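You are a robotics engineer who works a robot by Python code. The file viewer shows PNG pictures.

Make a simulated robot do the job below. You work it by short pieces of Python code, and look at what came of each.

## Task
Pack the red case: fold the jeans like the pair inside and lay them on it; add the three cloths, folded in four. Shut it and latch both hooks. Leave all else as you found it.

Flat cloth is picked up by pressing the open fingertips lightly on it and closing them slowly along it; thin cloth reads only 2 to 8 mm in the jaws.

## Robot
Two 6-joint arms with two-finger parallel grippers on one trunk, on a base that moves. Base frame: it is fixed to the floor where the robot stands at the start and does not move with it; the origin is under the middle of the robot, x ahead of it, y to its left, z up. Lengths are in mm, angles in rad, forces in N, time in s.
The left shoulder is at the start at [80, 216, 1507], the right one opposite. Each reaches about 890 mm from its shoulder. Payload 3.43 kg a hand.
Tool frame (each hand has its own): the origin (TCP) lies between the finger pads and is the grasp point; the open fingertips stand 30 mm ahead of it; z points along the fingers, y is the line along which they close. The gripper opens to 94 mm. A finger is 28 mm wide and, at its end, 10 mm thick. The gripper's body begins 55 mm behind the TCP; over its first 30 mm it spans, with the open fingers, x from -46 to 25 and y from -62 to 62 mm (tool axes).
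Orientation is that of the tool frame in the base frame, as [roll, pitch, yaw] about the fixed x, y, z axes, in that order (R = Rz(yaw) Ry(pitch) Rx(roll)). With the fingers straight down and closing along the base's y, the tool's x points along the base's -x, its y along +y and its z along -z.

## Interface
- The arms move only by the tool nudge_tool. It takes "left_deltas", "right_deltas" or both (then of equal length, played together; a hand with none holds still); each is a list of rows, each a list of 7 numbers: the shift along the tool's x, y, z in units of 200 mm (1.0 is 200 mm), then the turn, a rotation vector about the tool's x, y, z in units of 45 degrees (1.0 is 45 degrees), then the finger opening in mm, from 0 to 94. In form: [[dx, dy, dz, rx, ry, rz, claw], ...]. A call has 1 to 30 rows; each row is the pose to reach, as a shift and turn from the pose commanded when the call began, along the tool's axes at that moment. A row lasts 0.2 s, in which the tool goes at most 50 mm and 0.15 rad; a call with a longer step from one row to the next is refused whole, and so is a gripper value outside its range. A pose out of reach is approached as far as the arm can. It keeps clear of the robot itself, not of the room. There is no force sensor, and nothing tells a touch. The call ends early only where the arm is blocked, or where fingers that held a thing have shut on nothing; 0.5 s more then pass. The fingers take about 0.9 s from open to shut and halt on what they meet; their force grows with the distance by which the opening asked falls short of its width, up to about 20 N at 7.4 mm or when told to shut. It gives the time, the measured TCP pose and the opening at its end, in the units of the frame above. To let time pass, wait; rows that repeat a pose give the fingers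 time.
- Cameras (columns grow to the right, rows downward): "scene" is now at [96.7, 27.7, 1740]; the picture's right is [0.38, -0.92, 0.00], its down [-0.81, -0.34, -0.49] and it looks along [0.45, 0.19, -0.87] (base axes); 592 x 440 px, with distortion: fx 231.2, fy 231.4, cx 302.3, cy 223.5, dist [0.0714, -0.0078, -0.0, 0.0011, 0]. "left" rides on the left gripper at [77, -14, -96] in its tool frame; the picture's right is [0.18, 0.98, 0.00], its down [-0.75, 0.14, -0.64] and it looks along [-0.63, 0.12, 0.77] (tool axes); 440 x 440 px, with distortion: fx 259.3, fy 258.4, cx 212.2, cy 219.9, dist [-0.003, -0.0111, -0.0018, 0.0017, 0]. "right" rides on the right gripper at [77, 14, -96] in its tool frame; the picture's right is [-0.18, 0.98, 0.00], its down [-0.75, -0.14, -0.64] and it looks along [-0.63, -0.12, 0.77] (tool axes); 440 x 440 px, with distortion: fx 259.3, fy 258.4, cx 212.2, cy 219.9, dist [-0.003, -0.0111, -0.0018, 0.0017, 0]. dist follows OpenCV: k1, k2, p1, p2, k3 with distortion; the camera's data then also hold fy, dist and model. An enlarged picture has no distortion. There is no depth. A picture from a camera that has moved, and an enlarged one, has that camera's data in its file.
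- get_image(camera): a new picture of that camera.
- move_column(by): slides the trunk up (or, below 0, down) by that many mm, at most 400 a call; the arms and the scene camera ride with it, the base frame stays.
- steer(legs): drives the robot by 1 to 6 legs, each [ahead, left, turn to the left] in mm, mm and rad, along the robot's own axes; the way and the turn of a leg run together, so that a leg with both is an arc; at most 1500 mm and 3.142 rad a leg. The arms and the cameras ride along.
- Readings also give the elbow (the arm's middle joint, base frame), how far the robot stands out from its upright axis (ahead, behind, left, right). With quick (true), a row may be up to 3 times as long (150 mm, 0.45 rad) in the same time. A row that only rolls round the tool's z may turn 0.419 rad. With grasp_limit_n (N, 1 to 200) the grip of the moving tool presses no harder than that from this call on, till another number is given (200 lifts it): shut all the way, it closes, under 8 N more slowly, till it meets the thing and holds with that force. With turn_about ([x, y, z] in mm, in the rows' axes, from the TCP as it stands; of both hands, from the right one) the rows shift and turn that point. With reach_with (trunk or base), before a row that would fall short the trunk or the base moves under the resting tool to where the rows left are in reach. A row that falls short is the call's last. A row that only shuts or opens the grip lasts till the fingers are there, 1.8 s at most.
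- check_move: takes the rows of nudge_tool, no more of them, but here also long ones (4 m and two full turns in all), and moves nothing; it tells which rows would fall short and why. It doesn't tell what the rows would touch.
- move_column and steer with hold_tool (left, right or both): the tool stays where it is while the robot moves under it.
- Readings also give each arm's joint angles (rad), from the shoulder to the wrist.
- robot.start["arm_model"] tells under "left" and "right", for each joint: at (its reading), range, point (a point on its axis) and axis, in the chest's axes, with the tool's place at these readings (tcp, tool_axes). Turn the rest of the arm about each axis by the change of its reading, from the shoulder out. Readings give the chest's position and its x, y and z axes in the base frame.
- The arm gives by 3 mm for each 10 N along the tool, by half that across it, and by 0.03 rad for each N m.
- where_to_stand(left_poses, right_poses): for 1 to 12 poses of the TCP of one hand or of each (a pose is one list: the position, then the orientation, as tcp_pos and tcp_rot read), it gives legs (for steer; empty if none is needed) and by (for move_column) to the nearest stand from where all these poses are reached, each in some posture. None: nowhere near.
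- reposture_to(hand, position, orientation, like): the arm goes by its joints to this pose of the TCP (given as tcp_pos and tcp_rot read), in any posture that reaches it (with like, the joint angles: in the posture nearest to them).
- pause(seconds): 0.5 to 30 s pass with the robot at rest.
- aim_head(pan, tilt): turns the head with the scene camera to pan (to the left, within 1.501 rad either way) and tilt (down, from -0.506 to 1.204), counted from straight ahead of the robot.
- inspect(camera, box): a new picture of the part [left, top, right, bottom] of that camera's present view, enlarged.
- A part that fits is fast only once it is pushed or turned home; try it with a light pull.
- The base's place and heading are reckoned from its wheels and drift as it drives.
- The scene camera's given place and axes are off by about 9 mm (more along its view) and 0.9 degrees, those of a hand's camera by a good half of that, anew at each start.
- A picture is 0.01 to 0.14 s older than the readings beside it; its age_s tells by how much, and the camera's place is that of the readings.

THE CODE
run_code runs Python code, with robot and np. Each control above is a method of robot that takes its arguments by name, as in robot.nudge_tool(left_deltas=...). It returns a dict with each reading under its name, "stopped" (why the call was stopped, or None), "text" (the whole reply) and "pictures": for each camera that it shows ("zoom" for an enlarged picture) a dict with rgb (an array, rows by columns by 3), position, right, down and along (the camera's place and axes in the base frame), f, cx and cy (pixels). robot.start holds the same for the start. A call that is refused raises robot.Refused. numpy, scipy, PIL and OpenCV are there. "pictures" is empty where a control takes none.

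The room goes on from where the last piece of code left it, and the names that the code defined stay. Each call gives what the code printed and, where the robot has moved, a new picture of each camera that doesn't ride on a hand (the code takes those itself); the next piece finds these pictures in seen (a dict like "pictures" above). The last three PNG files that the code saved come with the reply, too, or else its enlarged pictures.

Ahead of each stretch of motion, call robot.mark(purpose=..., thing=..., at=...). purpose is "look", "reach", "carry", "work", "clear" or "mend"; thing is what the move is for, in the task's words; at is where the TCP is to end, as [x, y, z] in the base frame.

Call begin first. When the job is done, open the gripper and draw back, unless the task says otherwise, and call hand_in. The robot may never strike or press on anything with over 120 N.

Request:
begin()

```text
The code runs in /workdir/runs/start0.
t: 0.0
left_tcp_pos: [377.4, 514.7, 1051.5]
left_tcp_rot: [3.142, 0.0, 3.141]
left_width: 93.9
left_joint angles: [0.789, 0.223, 0.0, 1.766, 0.0, -1.99, -0.789]
left_elbow: [162.0, 298.0, 1161.0]
right_tcp_pos: [549.1, 5.9, 1021.6]
right_tcp_rot: [-3.142, 0.0, -3.142]
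right_width: 93.9
right_joint angles: [-0.442, 0.478, 0.0, 1.286, 0.0, -1.765, 0.44]
right_elbow: [260.0, -130.0, 1202.0]
trunk travel left (down, up): [-838.0, 2.0]
robot x, y, heading: [1.8, 1.2, -0.002]
stands out: [600.0, 330.0, 580.0, 310.0]
chest position: [0.3, 0.2, 1506.6]
chest axes: [[1.0, 0.0, -0.0002], [0.0, 1.0, -0.0001], [0.0002, 0.0001, 1.0]]
head pan, tilt: [0.393, 1.063]
at 0 s; pictures: scene
```

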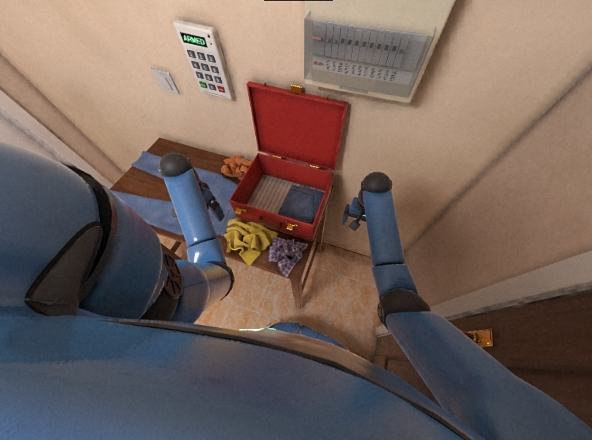

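```python
import numpy as np, cv2
from PIL import Image
print(robot.start.keys())
print(robot.start['arm_model'])
p=robot.start['pictures']['scene']
print({k:v for k,v in p.items() if k!='rgb'})
r=robot.inspect(camera='scene', box=[100,60,360,320])
print(r['text'])
print({k:v for k,v in r['pictures']['zoom'].items() if k!='rgb'}, r['pictures']['zoom']['rgb'].shape)
Image.fromarray(r['pictures']['zoom']['rgb']).save('z1.png')
for c in ['left','right']:
    r=robot.get_image(camera=c)
    Image.fromarray(r['pictures'][c]['rgb']).save(c+'.png')
    print({k:v for k,v in r['pictures'][c].items() if k!='rgb'})
```

```text
dict_keys(['stopped', 'text', 't', 'left_tcp_pos', 'left_tcp_rot', 'left_width', 'left_joint angles', 'left_elbow', 'right_tcp_pos', 'right_tcp_rot', 'right_width', 'right_joint angles', 'right_elbow', 'trunk travel left (down, up)', 'robot x, y, heading', 'stands out', 'chest position', 'chest axes', 'head pan, tilt', 'pictures', 'arm_model'])
{'left': {'at': [0.78854, 0.22305, 0.0, 1.76662, 0.00035, -1.9895, -0.78871], 'range': [[-1.8675, 1.8675], [-1.15192, 2.16421], [0.0, 0.0], [0.03491, 2.56563], [-2.86234, 2.86234], [-2.00713, 2.00713], [-3.00197, 3.00197]], 'point': [[79.6, 215.5, 102.1], [79.7, 215.5, 0.3], [96.6, 232.5, -105.8], [161.7, 298.0, -345.0], [237.8, 374.5, -337.4], [376.8, 514.4, -249.5], [376.8, 514.4, -319.5]], 'axis': [[-0.0002, -0.0001, 1.0], [0.7093, -0.7049, 0.0001], [0.0, 0.0, 0.0], [0.7093, -0.7049, 0.0001], [-0.6438, -0.6479, -0.4071], [0.7092, -0.705, 0.0004], [-0.0006, -0.0001, 1.0]], 'slides': [False, False, False, False, False, False, False], 'tcp': [376.9, 514.4, -454.5], 'tool_axes': [[-1.0, 0.0004, -0.0006], [0.0004, 1.0, 0.0001], [0.0006, 0.0001, -1.0]]}, 'right': {'at': [-0.44087, 0.47805, 0.0, 1.28683, 0.0007, -1.764,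 0.4407], 'range': [[-1.8675, 1.8675], [-1.15192, 2.16421], [0.0, 0.0], [0.03491, 2.56563], [-2.86234, 2.86234], [-2.00713, 2.00713], [-3.00197, 3.00197]], 'point': [[79.6, -215.8, 102.1], [79.7, -215.8, 0.2], [124.9, -194.4, -96.3], [260.2, -130.6, -304.5], [356.9, -85.0, -321.2], [548.5, 5.5, -279.5], [548.5, 5.5, -349.5]], 'axis': [[0.0002, 0.0001, -1.0], [0.4268, -0.9043, 0.0], [0.0, 0.0, 0.0], [0.4268, -0.9043, 0.0], [0.8873, 0.4188, 0.1931], [0.4269, -0.9043, -0.0006], [0.0007, 0.001, -1.0]], 'slides': [False, False, False, False, False, False, False], 'tcp': [548.6, 5.7, -484.5], 'tool_axes': [[-1.0, -0.0004, -0.0007], [-0.0004, 1.0, 0.001], [0.0007, 0.001, -1.0]]}}
{'position': array([  96.7,   27.7, 1740. ]), 'right': array([ 0.3832, -0.9237,  0.    ]), 'down': array([-0.8075, -0.335 , -0.4855]), 'along': array([ 0.4484,  0.186 , -0.8742]), 'f': 231.2, 'cx': 302.3, 'cy': 223.5, 'fy': 231.4, 'dist': array([ 0.0714, -0.0078, -0.    ,  0.0011,  0.    ]), 'model': 'radial', 'age_s': 0.101}
1.76 times; it has an f, cx and cy of its own
{'position': array([  96.7,   27.7, 1740. ]), 'right': array([ 0.3832, -0.9237,  0.    ]), 'down': array([-0.8075, -0.335 , -0.4855]), 'along': array([ 0.4484,  0.186 , -0.8742]), 'f': 406.6, 'cx': 415.8, 'cy': 277.2, 'age_s': 0.101} (444, 592, 3)
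{'position': array([ 302.4,  499.7, 1147.7]), 'right': array([-1.853e-01,  9.827e-01,  1.000e-04]), 'down': array([0.7541, 0.1422, 0.6411]), 'along': array([ 0.63  ,  0.1188, -0.7674]), 'f': 259.3, 'cx': 212.2, 'cy': 219.9, 'fy': 258.4, 'dist': array([-0.003 , -0.0111, -0.0018,  0.0017,  0.    ]), 'model': 'radial', 'age_s': 0.098}
{'position': array([ 472.1,   21.2, 1117.9]), 'right': array([1.820e-01, 9.833e-01, 5.000e-04]), 'down': array([ 0.7546, -0.14  ,  0.6411]), 'along': array([ 0.6305, -0.1162, -0.7674]), 'f': 259.3, 'cx': 212.2, 'cy': 219.9, 'fy': 258.4, 'dist': array([-0.003 , -0.0111, -0.0018,  0.0017,  0.    ]), 'model': 'radial', 'age_s': 0.096}
at 0 s; pictures: z1.png, left.png, right.png
```

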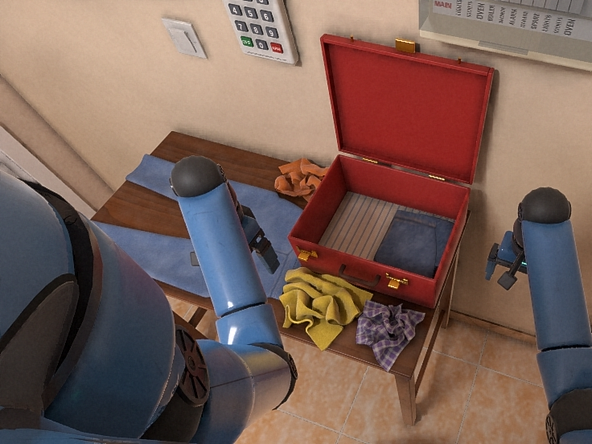

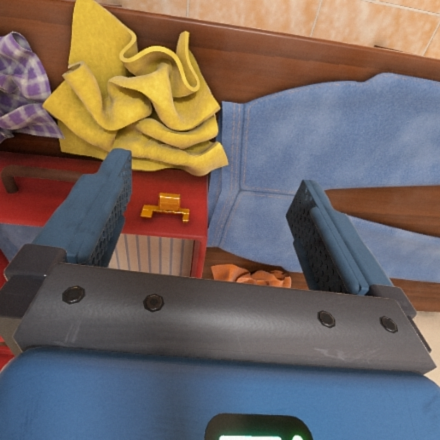

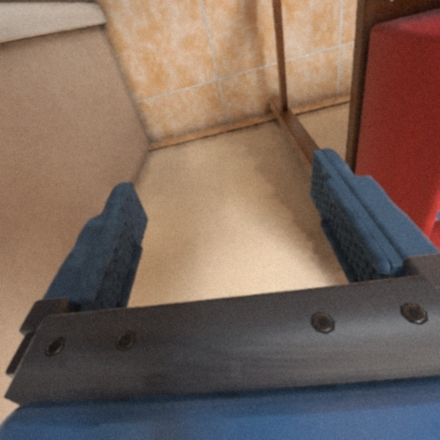

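```python
def zoom(cam, box, name=None, scale=1):
    r=robot.inspect(camera=cam, box=box)
    p=r['pictures']['zoom']
    im=Image.fromarray(p['rgb'])
    if scale!=1: im=im.resize((int(im.width*scale),int(im.height*scale)),Image.BICUBIC)
    if name: im.save(name)
    return p
z1=zoom('scene',[220,135,340,235],'z1.png',1.6)
z2=zoom('scene',[210,200,320,290],'z2.png',1.6)
z3=zoom('scene',[100,130,260,260],'z3.png',1.6)
for z in (z1,z2,z3): print({k:v for k,v in z.items() if k!='rgb'}, z['rgb'].shape)
```

```text
{'position': array([  96.7,   27.7, 1740. ]), 'right': array([ 0.3832, -0.9237,  0.    ]), 'down': array([-0.8075, -0.335 , -0.4855]), 'along': array([ 0.4484,  0.186 , -0.8742]), 'f': 1036.6, 'cx': 394.5, 'cy': 392.3, 'age_s': 0.101} (444, 592, 3)
{'position': array([  96.7,   27.7, 1740. ]), 'right': array([ 0.3832, -0.9237,  0.    ]), 'down': array([-0.8075, -0.335 , -0.4855]), 'along': array([ 0.4484,  0.186 , -0.8742]), 'f': 1147.6, 'cx': 478.7, 'cy': 116.3, 'age_s': 0.101} (444, 592, 3)
{'position': array([  96.7,   27.7, 1740. ]), 'right': array([ 0.3832, -0.9237,  0.    ]), 'down': array([-0.8075, -0.335 , -0.4855]), 'along': array([ 0.4484,  0.186 , -0.8742]), 'f': 798.6, 'cx': 702.6, 'cy': 318.4, 'age_s': 0.101} (444, 592, 3)
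at 0 s; pictures: z1.png, z2.png, z3.png
```

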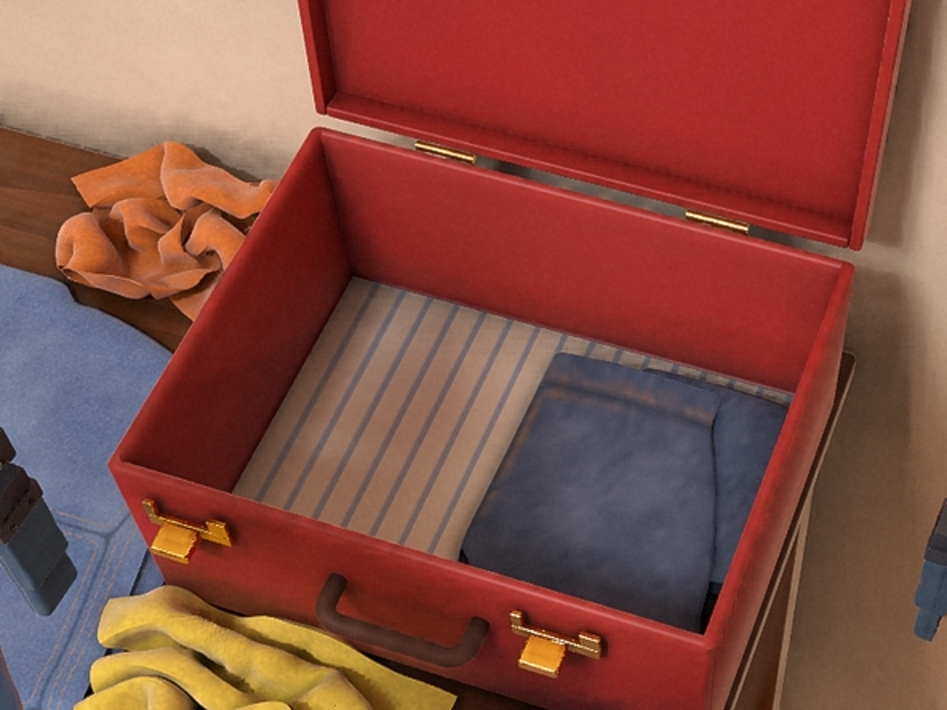

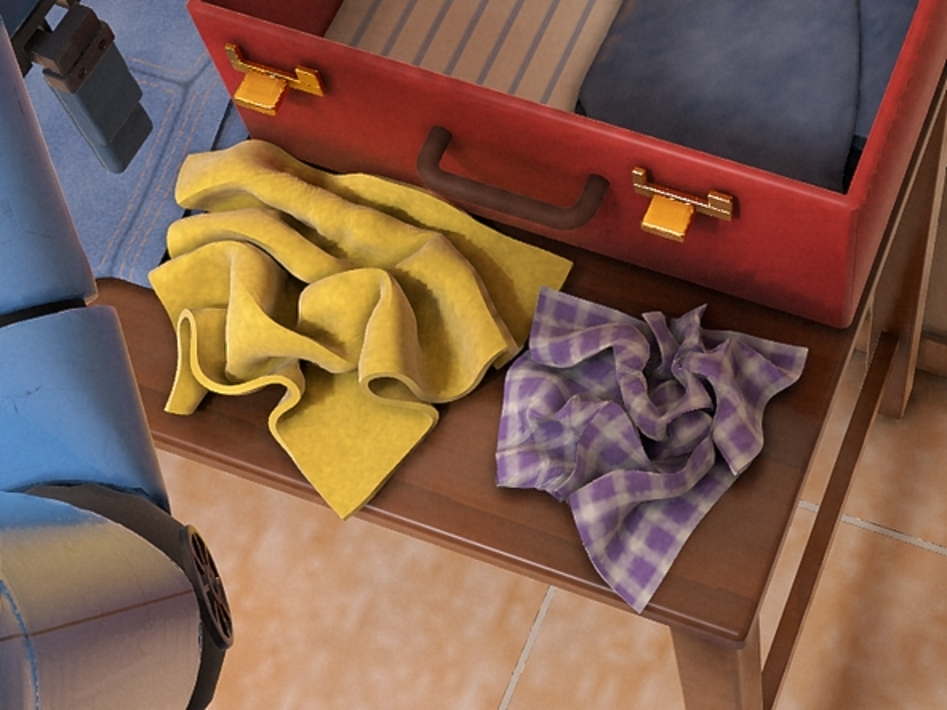

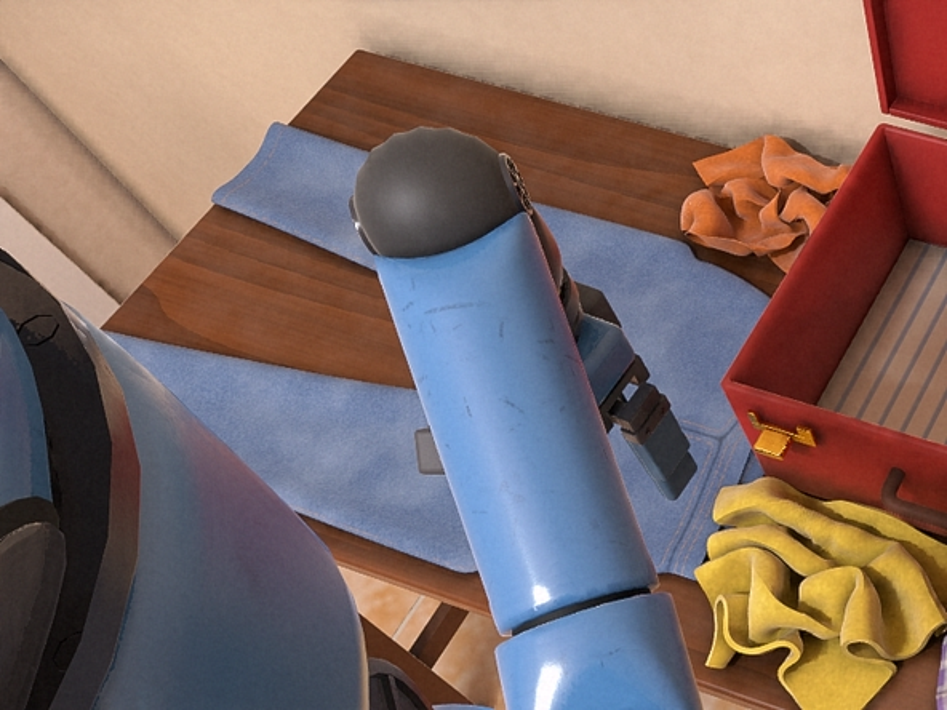

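```python
from scipy.spatial.transform import Rotation as Rot
def ray(p,u,v):
    fx=p['f']; fy=p.get('fy',fx)
    if 'dist' in p and p['dist'] is not None:
        K=np.array([[fx,0,p['cx']],[0,fy,p['cy']],[0,0,1]])
        xy=cv2.undistortPointsIter(np.array([[[u,v]]],float),K,np.array(p['dist'],float),None,None,(cv2.TERM_CRITERIA_COUNT|cv2.TERM_CRITERIA_EPS,100,1e-9))[0,0]
    else:
        xy=[(u-p['cx'])/fx,(v-p['cy'])/fy]
    d=xy[0]*np.array(p['right'])+xy[1]*np.array(p['down'])+np.array(p['along'])
    return np.array(p['position'],float), d/np.linalg.norm(d)
def onz(p,u,v,z):
    o,d=ray(p,u,v); return o+d*(z-o[2])/d[2]
def proj(p,X):
    X=np.atleast_2d(np.array(X,float))-p['position']
    c=np.stack([X@p['right'],X@p['down'],X@p['along']],1)
    fx=p['f']; fy=p.get('fy',fx)
    K=np.array([[fx,0,p['cx']],[0,fy,p['cy']],[0,0,1]])
    dist=np.array(p['dist'],float) if 'dist' in p else np.zeros(5)
    return cv2.projectPoints(c,np.zeros(3),np.zeros(3),K,dist)[0][:,0]
def tri(*obs):
    A=np.zeros((3,3)); b=np.zeros(3); rs=[]
    for p,u,v in obs:
        o,d=ray(p,u,v); M=np.eye(3)-np.outer(d,d); A+=M; b+=M@o; rs.append((o,M))
    X=np.linalg.solve(A,b)
    return X.round(1), [round(float(np.linalg.norm(M@(X-o))),1) for o,M in rs]
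np.set_printoptions(precision=1,suppress=True)
L0=robot.get_image(camera='left')['pictures']['left']
R0=robot.get_image(camera='right')['pictures']['right']
S0=robot.start['pictures']['scene']
l1=zoom('left',[0,0,260,260],'z1.png',2)
l2=zoom('left',[180,30,440,290],'z2.png',2)
r1=zoom('right',[220,0,440,260],'z3.png',2)
print(l1['rgb'].shape)
```

```text
(440, 440, 3)
at 0 s; pictures: z1.png, z2.png, z3.png
```

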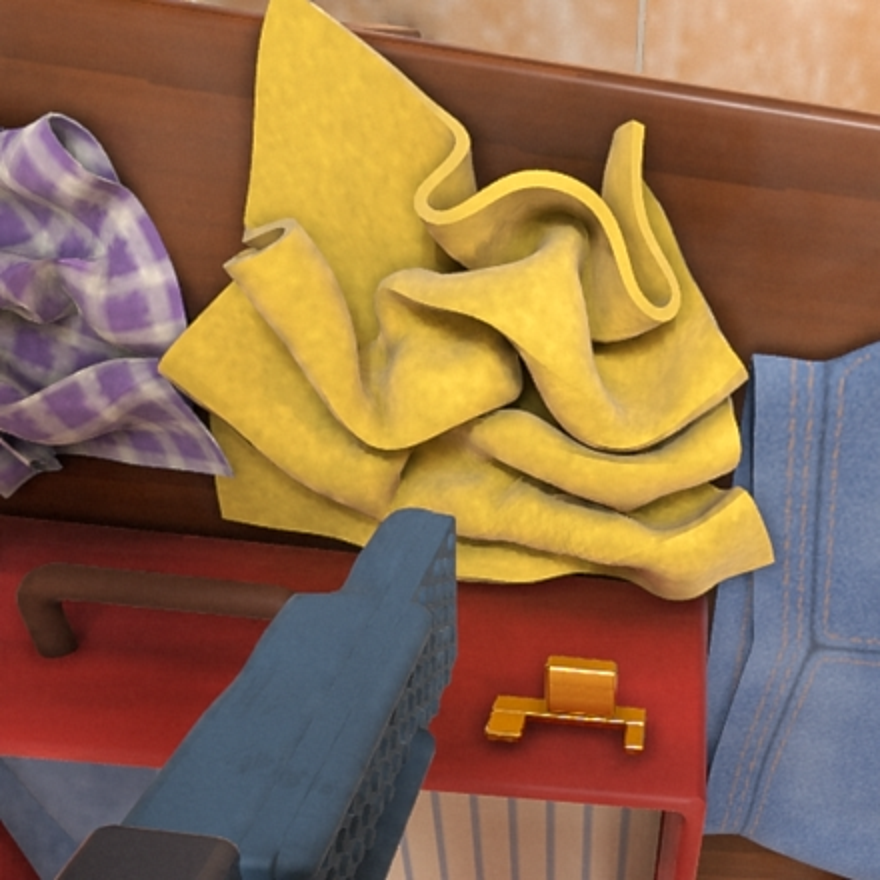

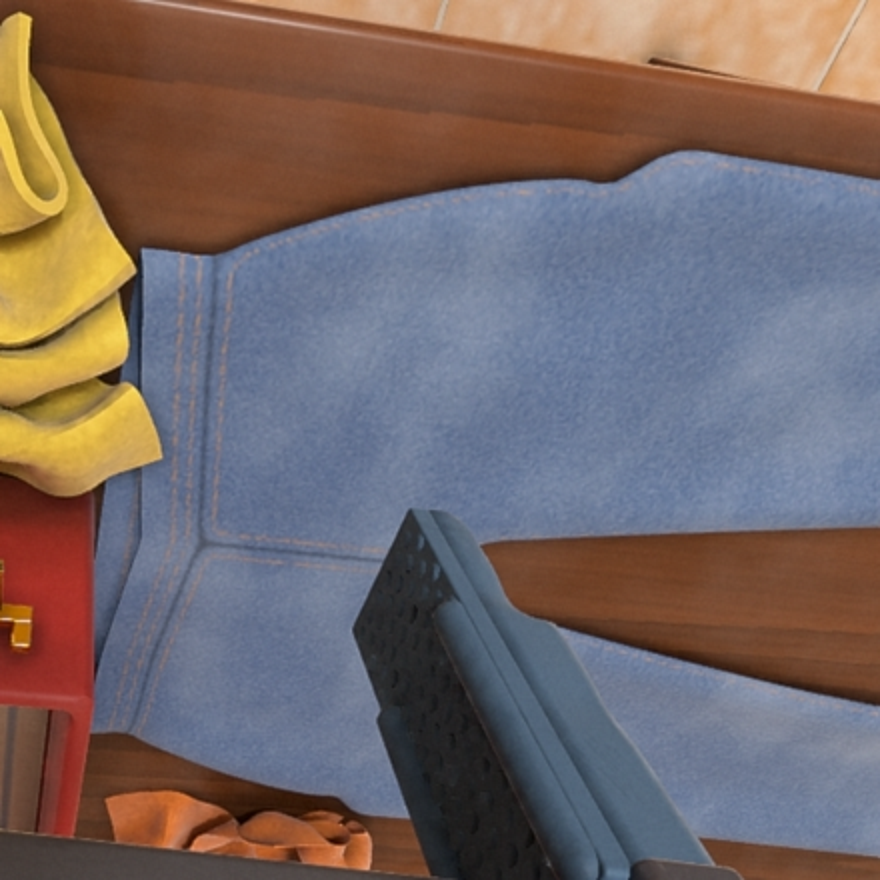

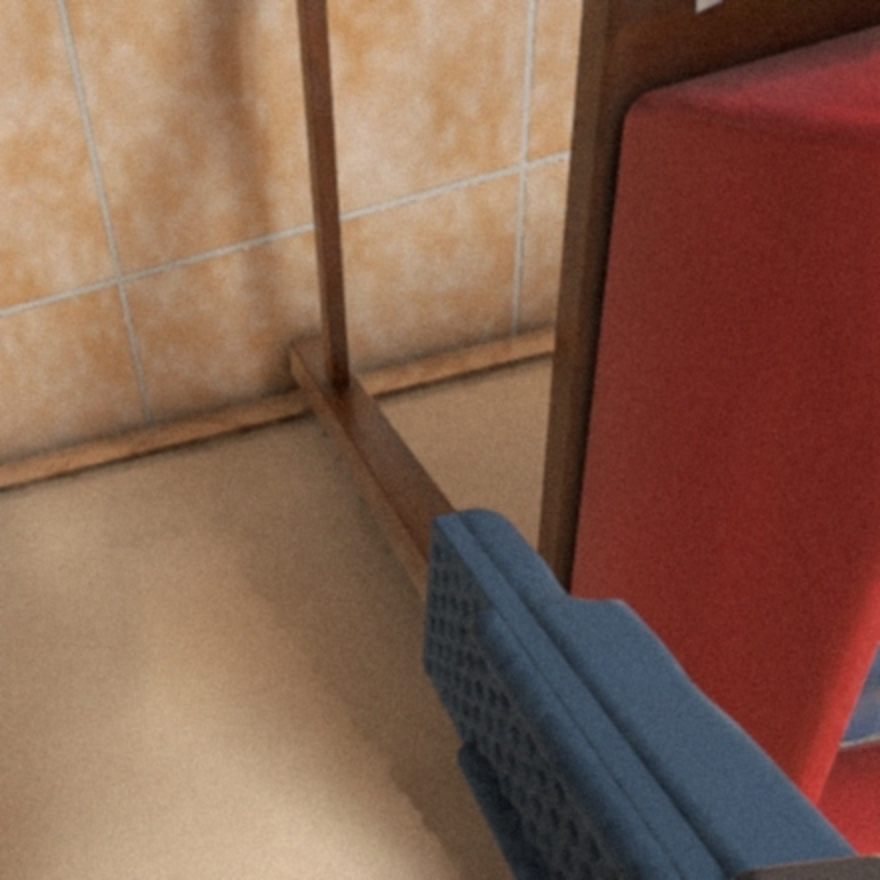

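```python
print('purple',tri((z2,543/1.6,288/1.6),(l1,232/2,474/2)))
print('yellow',tri((z2,573/1.6,261/1.6),(l1,222/2,518/2)))
print('case FL top',tri((z1,112/1.6,462/1.6),(l1,703/2,800/2)))
print('jeans junction',tri((z3,722/1.6,435/1.6),(l2,203/2,545/2)))
print('case FR bottom',tri((z2,848/1.6,326/1.6),(r1,630/2,98/2)))
print('latch L', tri((z1,185/1.6,562/1.6),(l1,549/2,658/2)),tri((z1,151/1.6,552/1.6),(l1,616/2,661/2)))
```

```text
purple (array([476.8, 322.1, 795.2]), [5.4, 5.4])
yellow (array([498.9, 314. , 794.9]), [5.2, 5.2])
case FL top (array([500.3, 528.8, 932.4]), [3.9, 3.9])
jeans junction (array([520.3, 586.4, 792.1]), [3.7, 3.7])
case FR bottom (array([505.7, 151.5, 832.6]), [7.8, 7.8])
latch L (array([472.1, 470.3, 900.5]), [4.9, 4.9]) (array([470.6, 493.2, 899. ]), [4.4, 4.4])
at 0 s; pictures: none, as the robot has not moved
```

```python
def ortho(p,z,x0,x1,y0,y1,s=1.0,grid=50,name=None):
    # image up = +x, image left = +y
    xs=np.arange(x1,x0,-1/s); ys=np.arange(y1,y0,-1/s)
    X,Y=np.meshgrid(xs,ys,indexing='ij')
    P=np.stack([X.ravel(),Y.ravel(),np.full(X.size,z)],1)-p['position']
    c=np.stack([P@p['right'],P@p['down'],P@p['along']],1)
    x=c[:,0]/c[:,2]; y=c[:,1]/c[:,2]
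    if 'dist' in p:
        k1,k2,p1,p2,k3=p['dist']; r2=x*x+y*y; r2c=np.minimum(r2,4); f=1+k1*r2c+k2*r2c**2
        x,y=x*f+2*p1*x*y+p2*(r2+2*x*x), y*f+p1*(r2+2*y*y)+2*p2*x*y
    u=(x*p['f']+p['cx']); v=(y*p.get('fy',p['f'])+p['cy'])
    u[c[:,2]<=0]=-10
    im=cv2.remap(np.ascontiguousarray(p['rgb']),u.reshape(X.shape).astype(np.float32),v.reshape(X.shape).astype(np.float32),cv2.INTER_CUBIC)
    if grid:
        ov=im.copy()
        for gx in range(int(np.ceil(x0/grid))*grid,int(x1),grid):
            r=int(round((x1-gx)*s)); cv2.line(ov,(0,r),(im.shape[1],r),(255,255,255),1)
        for gy in range(int(np.ceil(y0/grid))*grid,int(y1),grid):
            cc=int(round((y1-gy)*s)); cv2.line(ov,(cc,0),(cc,im.shape[0]),(255,255,255),1)
        im=cv2.addWeighted(im,0.75,ov,0.25,0)
        for gx in range(int(np.ceil(x0/grid))*grid,int(x1),grid):
            r=int(round((x1-gx)*s)); cv2.putText(im,str(gx),(2,r-2),0,0.4,(0,255,0),1)
        for gy in range(int(np.ceil(y0/grid))*grid,int(y1),grid):
            cc=int(round((y1-gy)*s)); cv2.putText(im,str(gy),(cc+2,12),0,0.38,(0,255,0),1)
    if name: Image.fromarray(im).save(name)
    return im
zz=zoom('scene',[90,110,350,305])
ortho(zz,790,220,920,50,1300,1.0,name='o1.png')
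ortho(L0,790,220,920,50,1300,1.0,name='o2.png');
```

```text
at 0 s; pictures: o1.png, o2.png
```

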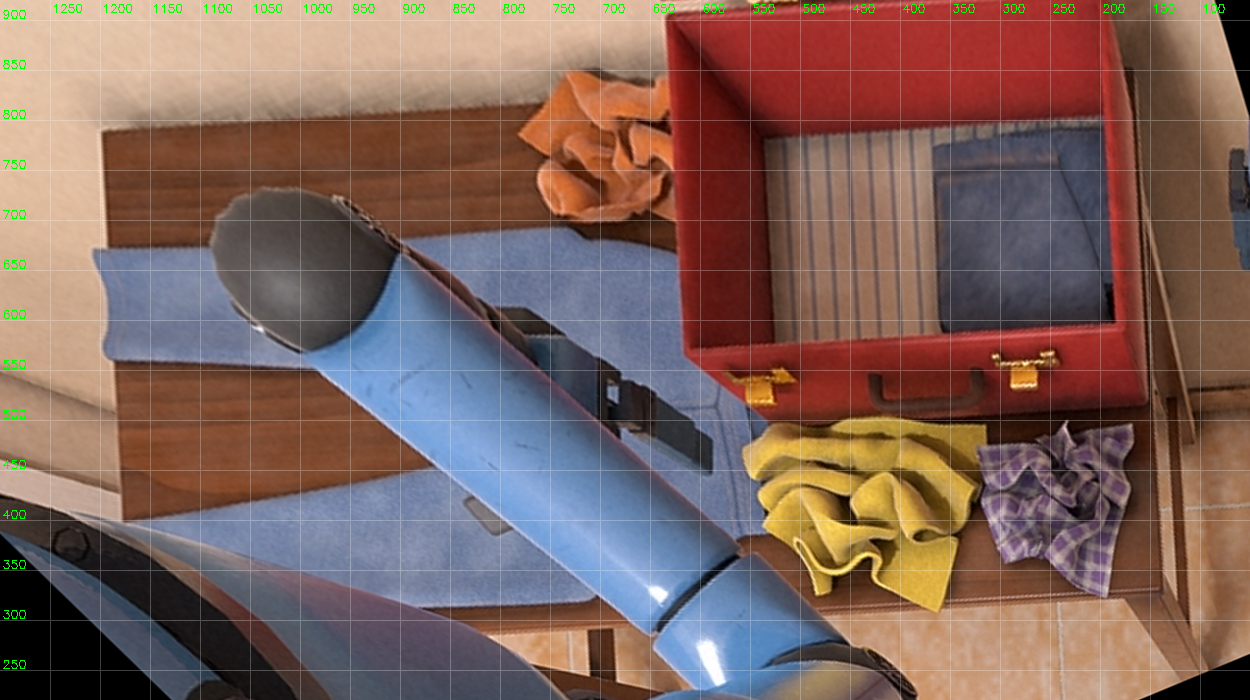

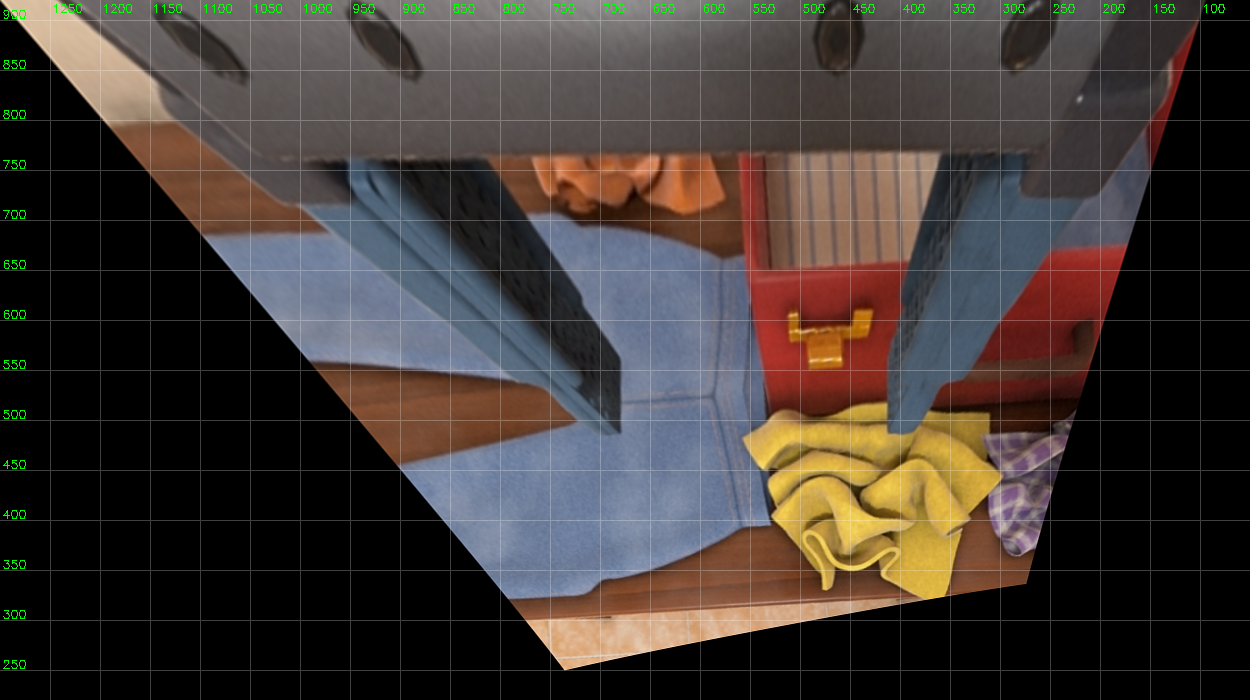

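```python
za=zoom('scene',[270,175,335,230],'z1.png',1.6)
zb=zoom('scene',[235,70,360,180],'z2.png',1.6)
zc=zoom('scene',[0,40,592,440],'z3.png',2)
```

```text
at 0 s; pictures: z1.png, z2.png, z3.png
```

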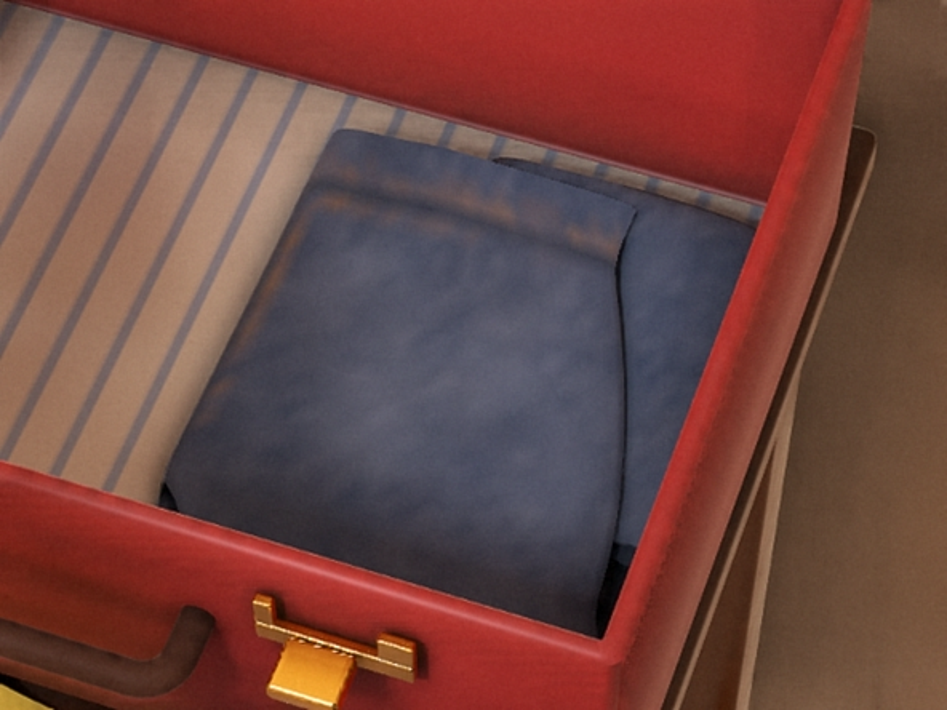

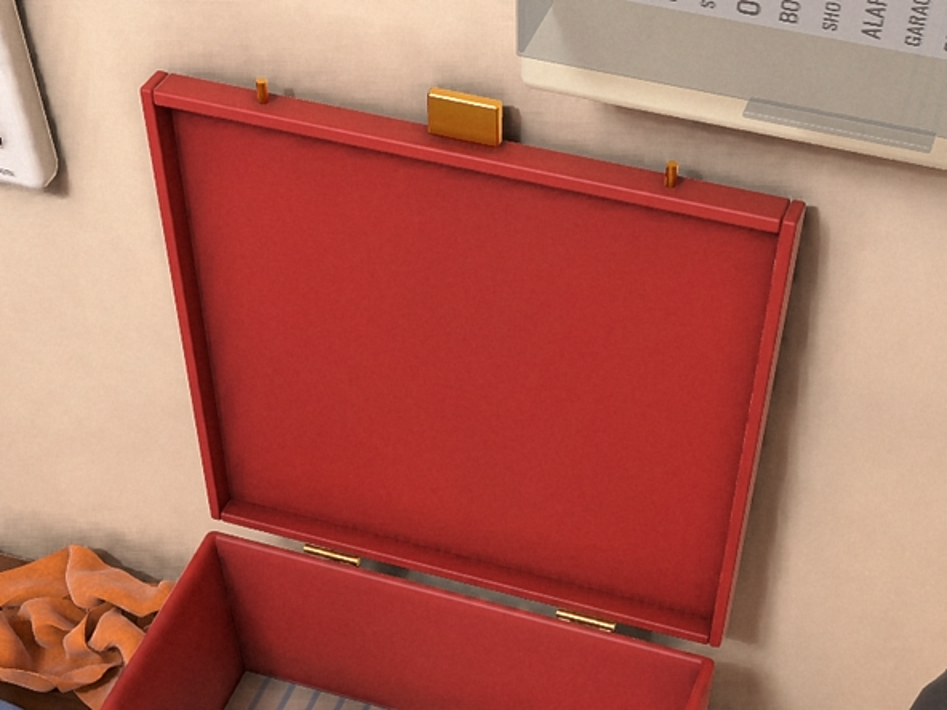

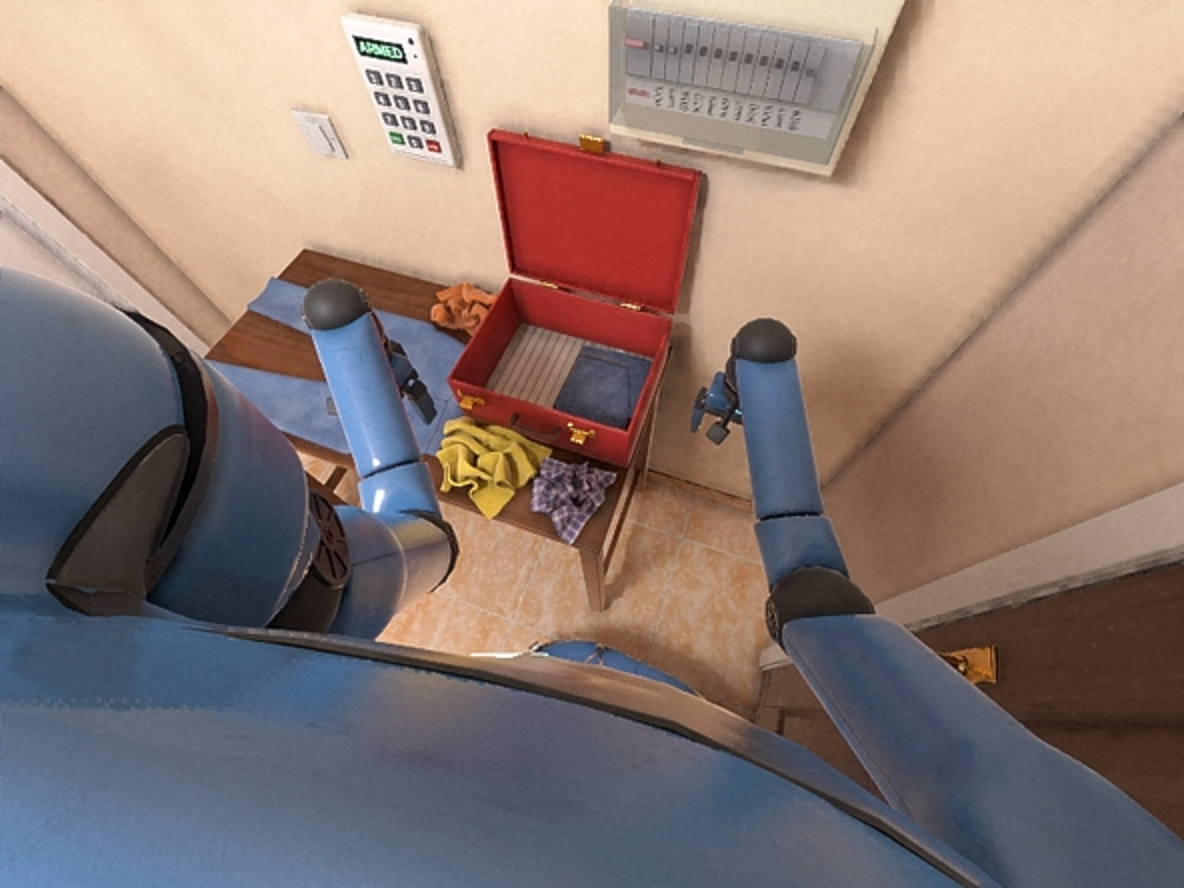

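```python
AM=robot.start['arm_model']
def rod(a,t):
    a=np.array(a,float); n=np.linalg.norm(a)
    if n<1e-6: return np.eye(3)
    return Rot.from_rotvec(a/n*t).as_matrix()
def fk(hand,q):
    m=AM[hand]; R=np.eye(3); t=np.zeros(3); pts=[]
    for i in range(7):
        p=np.array(m['point'][i]); pts.append(R@p+t)
        Ri=rod(m['axis'][i],q[i]-m['at'][i])
        t=t+R@(p-Ri@p); R=R@Ri
    return R@np.array(m['tcp'])+t, R@np.array(m['tool_axes']).T, pts
for h in ['left','right']:
    m=AM[h]; P=np.array(m['point'])
    print(np.linalg.norm(P[3]-P[1]), np.linalg.norm(P[5]-P[3]), np.linalg.norm(m['tcp']-P[5]))
    print(fk(h,[0,0,0,0,0,0,0]))
robot.mark(purpose='look',thing='floor along the table',at=[377,515,1051])
r=robot.aim_head(pan=1.1,tilt=0.95)
print(r['text'])
```

```text
364.3656679765535 319.71427869271025 205.00002439024246
(array([  79.9,  215.5, -884.8]), array([[-1.,  0.,  0.],
       [ 0.,  1.,  0.],
       [-0.,  0., -1.]]), [array([ 79.6, 215.5, 102.1]), array([ 79.7, 215.4,   0.3]), array([  79.6,  215.5, -108.5]), array([ 116.7,  215.5, -362.2]), array([  79.8,  215.5, -463.8]), array([  79.9,  215.5, -679.8]), array([  79.8,  215.5, -749.8])])
364.2545538493651 319.78914928433704 205.00012195118325
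(array([  79.7, -215.7, -884.8]), array([[-1., -0.,  0.],
       [-0.,  1.,  0.],
       [-0.,  0., -1.]]), [array([  79.6, -215.8,  102.1]), array([  79.7, -215.8,    0.2]), array([  79.7, -215.8, -108.5]), array([ 116.7, -215.8, -362.2]), array([  79.7, -215.8, -463.9]), array([  79.8, -215.7, -679.8]), array([  79.7, -215.8, -749.8])])
t: 1.5
left_tcp_pos: [377.4, 514.7, 1051.5]
left_tcp_rot: [3.142, 0.0, 3.141]
left_width: 93.9
left_joint angles: [0.789, 0.223, 0.0, 1.766, 0.0, -1.99, -0.789]
left_elbow: [162.0, 298.0, 1161.0]
right_tcp_pos: [549.1, 5.9, 1021.6]
right_tcp_rot: [-3.142, 0.0, -3.142]
right_width: 93.9
right_joint angles: [-0.442, 0.478, 0.0, 1.286, 0.0, -1.765, 0.44]
right_elbow: [260.0, -130.0, 1202.0]
trunk travel left (down, up): [-838.0, 2.0]
robot x, y, heading: [1.8, 1.2, -0.002]
stands out: [600.0, 330.0, 580.0, 310.0]
chest position: [0.3, 0.2, 1506.6]
chest axes: [[1.0, 0.0, -0.0002], [0.0, 1.0, -0.0001], [0.0002, 0.0001, 1.0]]
head pan, tilt: [1.101, 0.948]
at 1 s; pictures: scene
```

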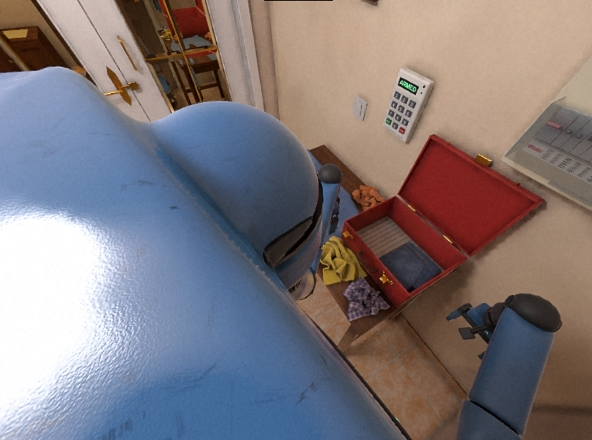

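```python
S1=seen['scene']
# wall foot at right, from zc (2x)
for u,v in [(650,472),(750,497),(598,610),(760,665)]:
    print('floor',onz(zc,u/2,v/2,0))
for z in (200,300,400,600): print('base front',z,onz(zc,580/2,641/2,z),onz(zc,690/2,688/2,z))
print('table corners',[onz(z2,742/1.6,640/1.6,790),onz(z3,358/1.6,50/1.6,790),onz(z3,110/1.6,325/1.6,790),onz(z1,852/1.6,353/1.6,790)])
def onplane(p,u,v,P0,n):
    o,d=ray(p,u,v); return o+d*((np.array(P0)-o)@n)/(d@np.array(n))
W0=onz(zc,650/2,472/2,0); n=np.array([1,0.043,0])
print('corner', onplane(zc,0,88/2,W0,n), onplane(zc,230/2,318/2,W0,n), onplane(S1,268,10,W0,n), onplane(S1,281,125,W0,n))
print('keypad', onplane(zc,440/2,165/2,W0,n), onplane(zc,345/2,20/2,W0,n),'switch',onplane(zc,325/2,135/2,W0,n), 'fuse',onplane(zc,612/2,135/2,W0,n),onplane(zc,830/2,175/2,W0,n))
zd=zoom('scene',[0,0,330,250],'z1.png',1.6)
```

```text
floor [881.9 168.1   0. ]
floor [ 928.6 -207.2    0. ]
floor [347.9 156.2   0. ]
floor [ 391.3 -378.7    0. ]
base front 200 [222. 156. 200.] [ 228.4 -169.4  200. ]
base front 300 [213.9 147.7 300. ] [ 219.8 -156.6  300. ]
base front 400 [205.7 139.3 400. ] [ 211.3 -143.8  400. ]
base front 600 [189.5 122.7 600. ] [ 194.2 -118.2  600. ]
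table corners [array([329.6, 137.8, 790. ]), array([ 787.8, 1195.9,  790. ]), array([ 404.8, 1170.7,  790. ]), array([854.4, 169.5, 790. ])]
corner [ 801.5 2039.7 1022.9] [ 803.2 1999.6  148.4] [ 802.3 2019.3 1268.7] [ 804.7 1963.8  508.5]
keypad [ 858.8  706.6 1108.8] [ 854.3  809.9 1340.7] switch [ 847.1  979.4 1114.5] fuse [ 874.7  337.4 1244.9] [ 889.9  -17.9 1255.5]
at 1 s; pictures: z1.png
```

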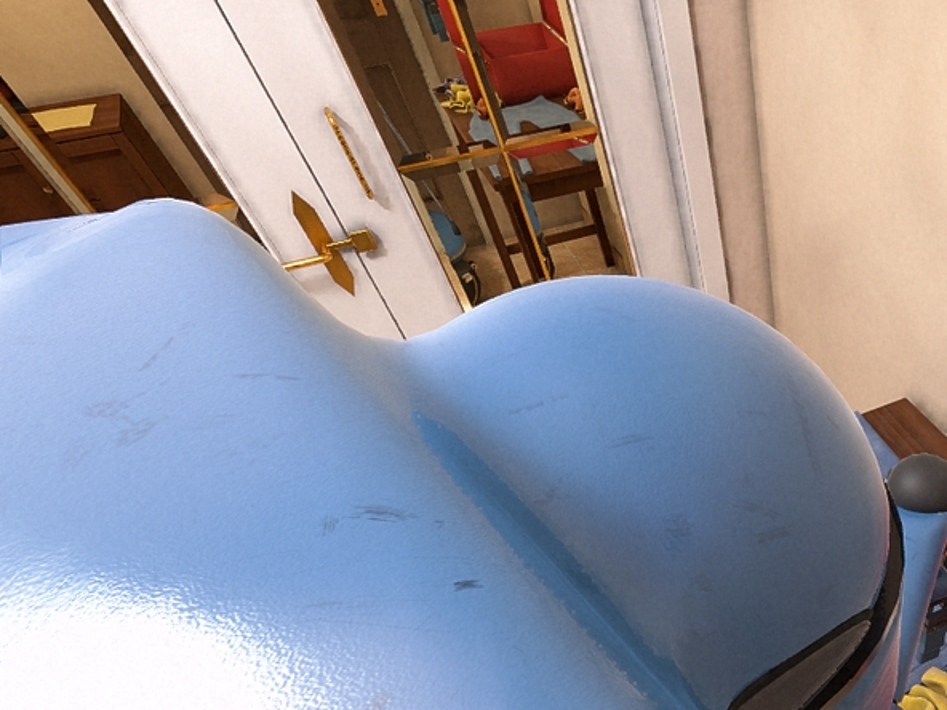

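```python
ze=zoom('scene',[140,15,225,115],'z1.png',2)
zf=zoom('scene',[360,230,445,305],'z2.png',2)
```

```text
at 1 s; pictures: z1.png, z2.png
```

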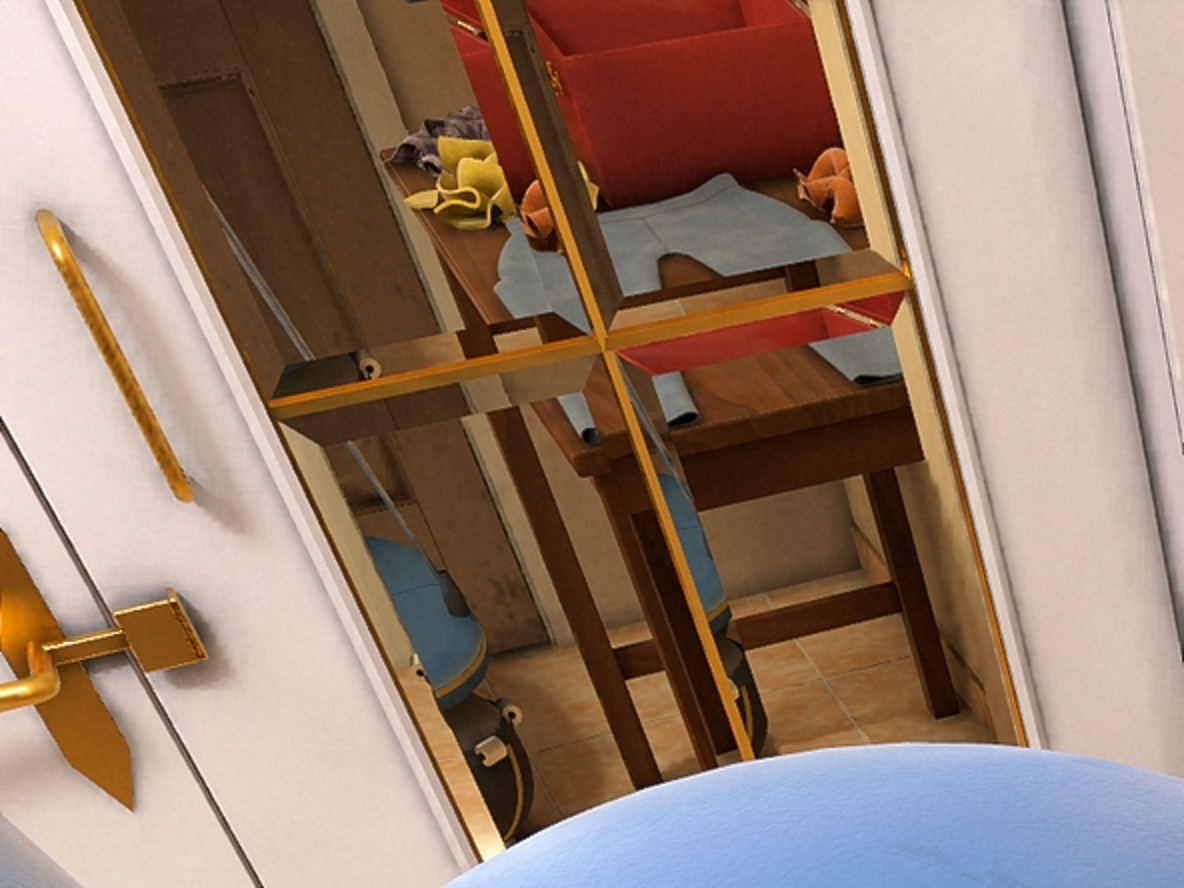

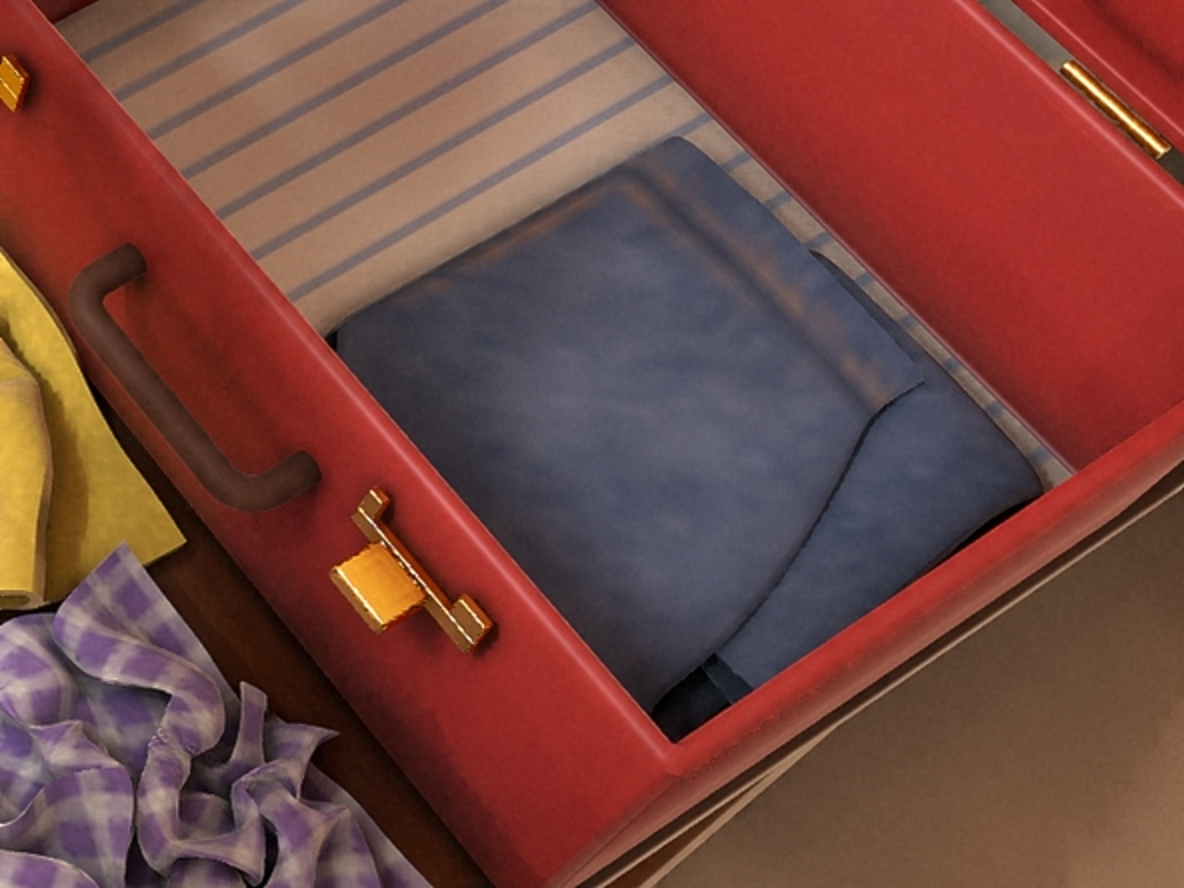

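```python
from scipy.optimize import least_squares
LIM=np.array(AM['left']['range'])
def Rz(a): return Rot.from_euler('z',a).as_matrix()
def Rx(a): return Rot.from_euler('x',a).as_matrix()
def Ry(a): return Rot.from_euler('y',a).as_matrix()
DOWN=np.diag([-1.,1,-1])
def ik(hand,P,R,chest,heading=0.0):
    """analytic IK. P,R in base frame; chest=(x,y,z). returns list of (q, margin, elbow, wrist)"""
    Rc=Rz(heading); p=Rc.T@(np.array(P,float)-chest); Rl=Rc.T@R
    s=1 if hand=='left' else -1
    sh=np.array([79.7,s*215.6,0.2]); w=p-205*Rl[:,2]-sh
    a1=np.hypot(37,362.4); a2=np.hypot(36.9,317.6); o1=np.arctan2(37,362.4); o2=np.arctan2(36.9,317.6)
    out=[]
    for flip in (0,1):
        yaw=np.arctan2(w[1],w[0]); r=np.hypot(w[0],w[1])
        if flip: yaw=(yaw+2*np.pi)%(2*np.pi)-np.pi; r=-r
        D=np.hypot(r,w[2]); c=(D*D-a1*a1-a2*a2)/(2*a1*a2)
        if abs(c)>1: continue
        e=np.arccos(c); q4=e+o1+o2
        q2=np.arctan2(r,-w[2])-np.arctan2(a2*np.sin(e),a1+a2*np.cos(e))-o1
        Rf=Rz(yaw)@Ry(-(q2+q4))
        M=Rf.T@Rl@DOWN.T   # = Rz(s5*q5) Ry(-q6) Rz(s7*q7)
        for sg in (1,-1):
            b=sg*np.arccos(np.clip(M[2,2],-1,1))
            A=np.arctan2(sg*M[1,2],sg*M[0,2]); C=np.arctan2(sg*M[2,1],-sg*M[2,0])
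            q=np.array([s*yaw,q2,0,q4,s*A,-b,s*C])
            idx=[0,1,3,4,5,6]
            mg=np.min(np.minimum(q[idx]-LIM[idx,0],LIM[idx,1]-q[idx]))
            el=Rc@(sh+Rz(yaw)@Ry(-q2)@np.array([37,0,-362.4]))+chest
            out.append((q,mg,el,Rc@(w+sh)+chest))
    out.sort(key=lambda t:-t[1]+ (0.0 if abs(t[0][4])<1.7 else 0.5))
    return out
np.set_printoptions(precision=3,suppress=True)
for h in ('left','right'):
    P=robot.start[h+'_tcp_pos']; R=Rot.from_euler('xyz',robot.start[h+'_tcp_rot']).as_matrix()
    print(ik(h,P,R,np.array([0.3,0.2,1506.6]))[0])
    q=np.array([0.3,0.4,0,1.2,0.5,-1.0,0.7]); p,R,_=fk(h,q); print(ik(h,p,R,np.zeros(3))[0][0])
for cz in (1507,1430,1350,1280):
    for z in (820,900,1000,1100):
        ok=[r for r in range(100,800,10) if (lambda s: s and s[0][1]>0.02)(ik('left',[80+r,216,z],DOWN,np.array([0,0,cz])))]
        print(cz,z,(ok[0],ok[-1]) if ok else None,end=' | ')
    print()
for u,v in [(540,648),(580,641),(620,647),(650,660),(690,688)]: print(onz(zc,u/2,v/2,250))
```

```text
(array([ 0.788,  0.223,  0.   ,  1.764,  0.   , -1.988, -0.789]), np.float64(0.019051998367181078), array([ 162.073,  298.31 , 1161.606]), array([ 377.4  ,  514.784, 1256.5  ]))
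[ 0.3  0.4  0.   1.2  0.5 -1.   0.7]
(array([-0.441,  0.479,  0.   ,  1.284,  0.   , -1.763,  0.441]), np.float64(0.2445257215286385), array([ 260.748, -130.163, 1202.222]), array([ 549.1  ,    5.816, 1226.6  ]))
[ 0.3    0.4    0.     1.2    0.5   -1.     0.699]
1507 820 (100, 480) | 1507 900 (100, 550) | 1507 1000 (100, 610) | 1507 1100 (520, 650) | 
1430 820 (100, 550) | 1430 900 (100, 600) | 1430 1000 (480, 640) | 1430 1100 (600, 670) | 
1350 820 (100, 600) | 1350 900 (130, 630) | 1350 1000 (580, 660) | 1350 1100 (650, 680) | 
1280 820 (100, 630) | 1280 900 (550, 660) | 1280 1000 (630, 670) | 1280 1100 (670, 680) | 
[159.814 245.686 250.   ]
[217.938 151.843 250.   ]
[245.979  44.56  250.   ]
[246.97  -42.386 250.   ]
[ 224.124 -163.015  250.   ]
at 1 s; pictures: none, as the robot has not moved
```

```python
np.set_printoptions(precision=1,suppress=True)
ST={}
def upd(r,show=True):
    for k,v in r.items():
        if k not in('pictures','text'): ST[k]=v
    if show:
        print('t',r.get('t'),'stopped:',r.get('stopped'))
        for h in('left','right'): print(' ',h,r[h+'_tcp_pos'],r[h+'_tcp_rot'],'w',r[h+'_width'],'q',r[h+'_joint angles'])
        print('  base',r['robot x, y, heading'],'chest',r['chest position'])
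    return r
def pic(c,name=None,scale=1):
    p=robot.get_image(camera=c)['pictures'][c]
    if name:
        im=Image.fromarray(p['rgb']); im.resize((int(im.width*scale),int(im.height*scale)),Image.BICUBIC).save(name)
    return p
robot.mark(purpose='reach',thing='jeans',at=[540,320,1022])
upd(robot.aim_head(pan=0.0,tilt=1.1),False)
r=upd(robot.steer(legs=[[-8,295,0.045]]))
R1=pic('right','r.png',2); L1=pic('left','l.png',2); S2=pic('scene','s.png',2)
```

```text
t 5.8 stopped: None
  left [344.4, 817.5, 1052.2] [3.14, 0.0, -3.103] w 93.9 q [0.789, 0.223, 0.0, 1.765, 0.0, -1.988, -0.789]
  right [535.1, 315.4, 1021.3] [3.14, 0.0, -3.103] w 93.9 q [-0.44, 0.478, 0.0, 1.286, 0.0, -1.765, 0.44]
  base [-9.3, 288.6, 0.042] chest [-12.8, 287.8, 1506.6]
at 6 s; pictures: scene, r.png, l.png, s.png
```

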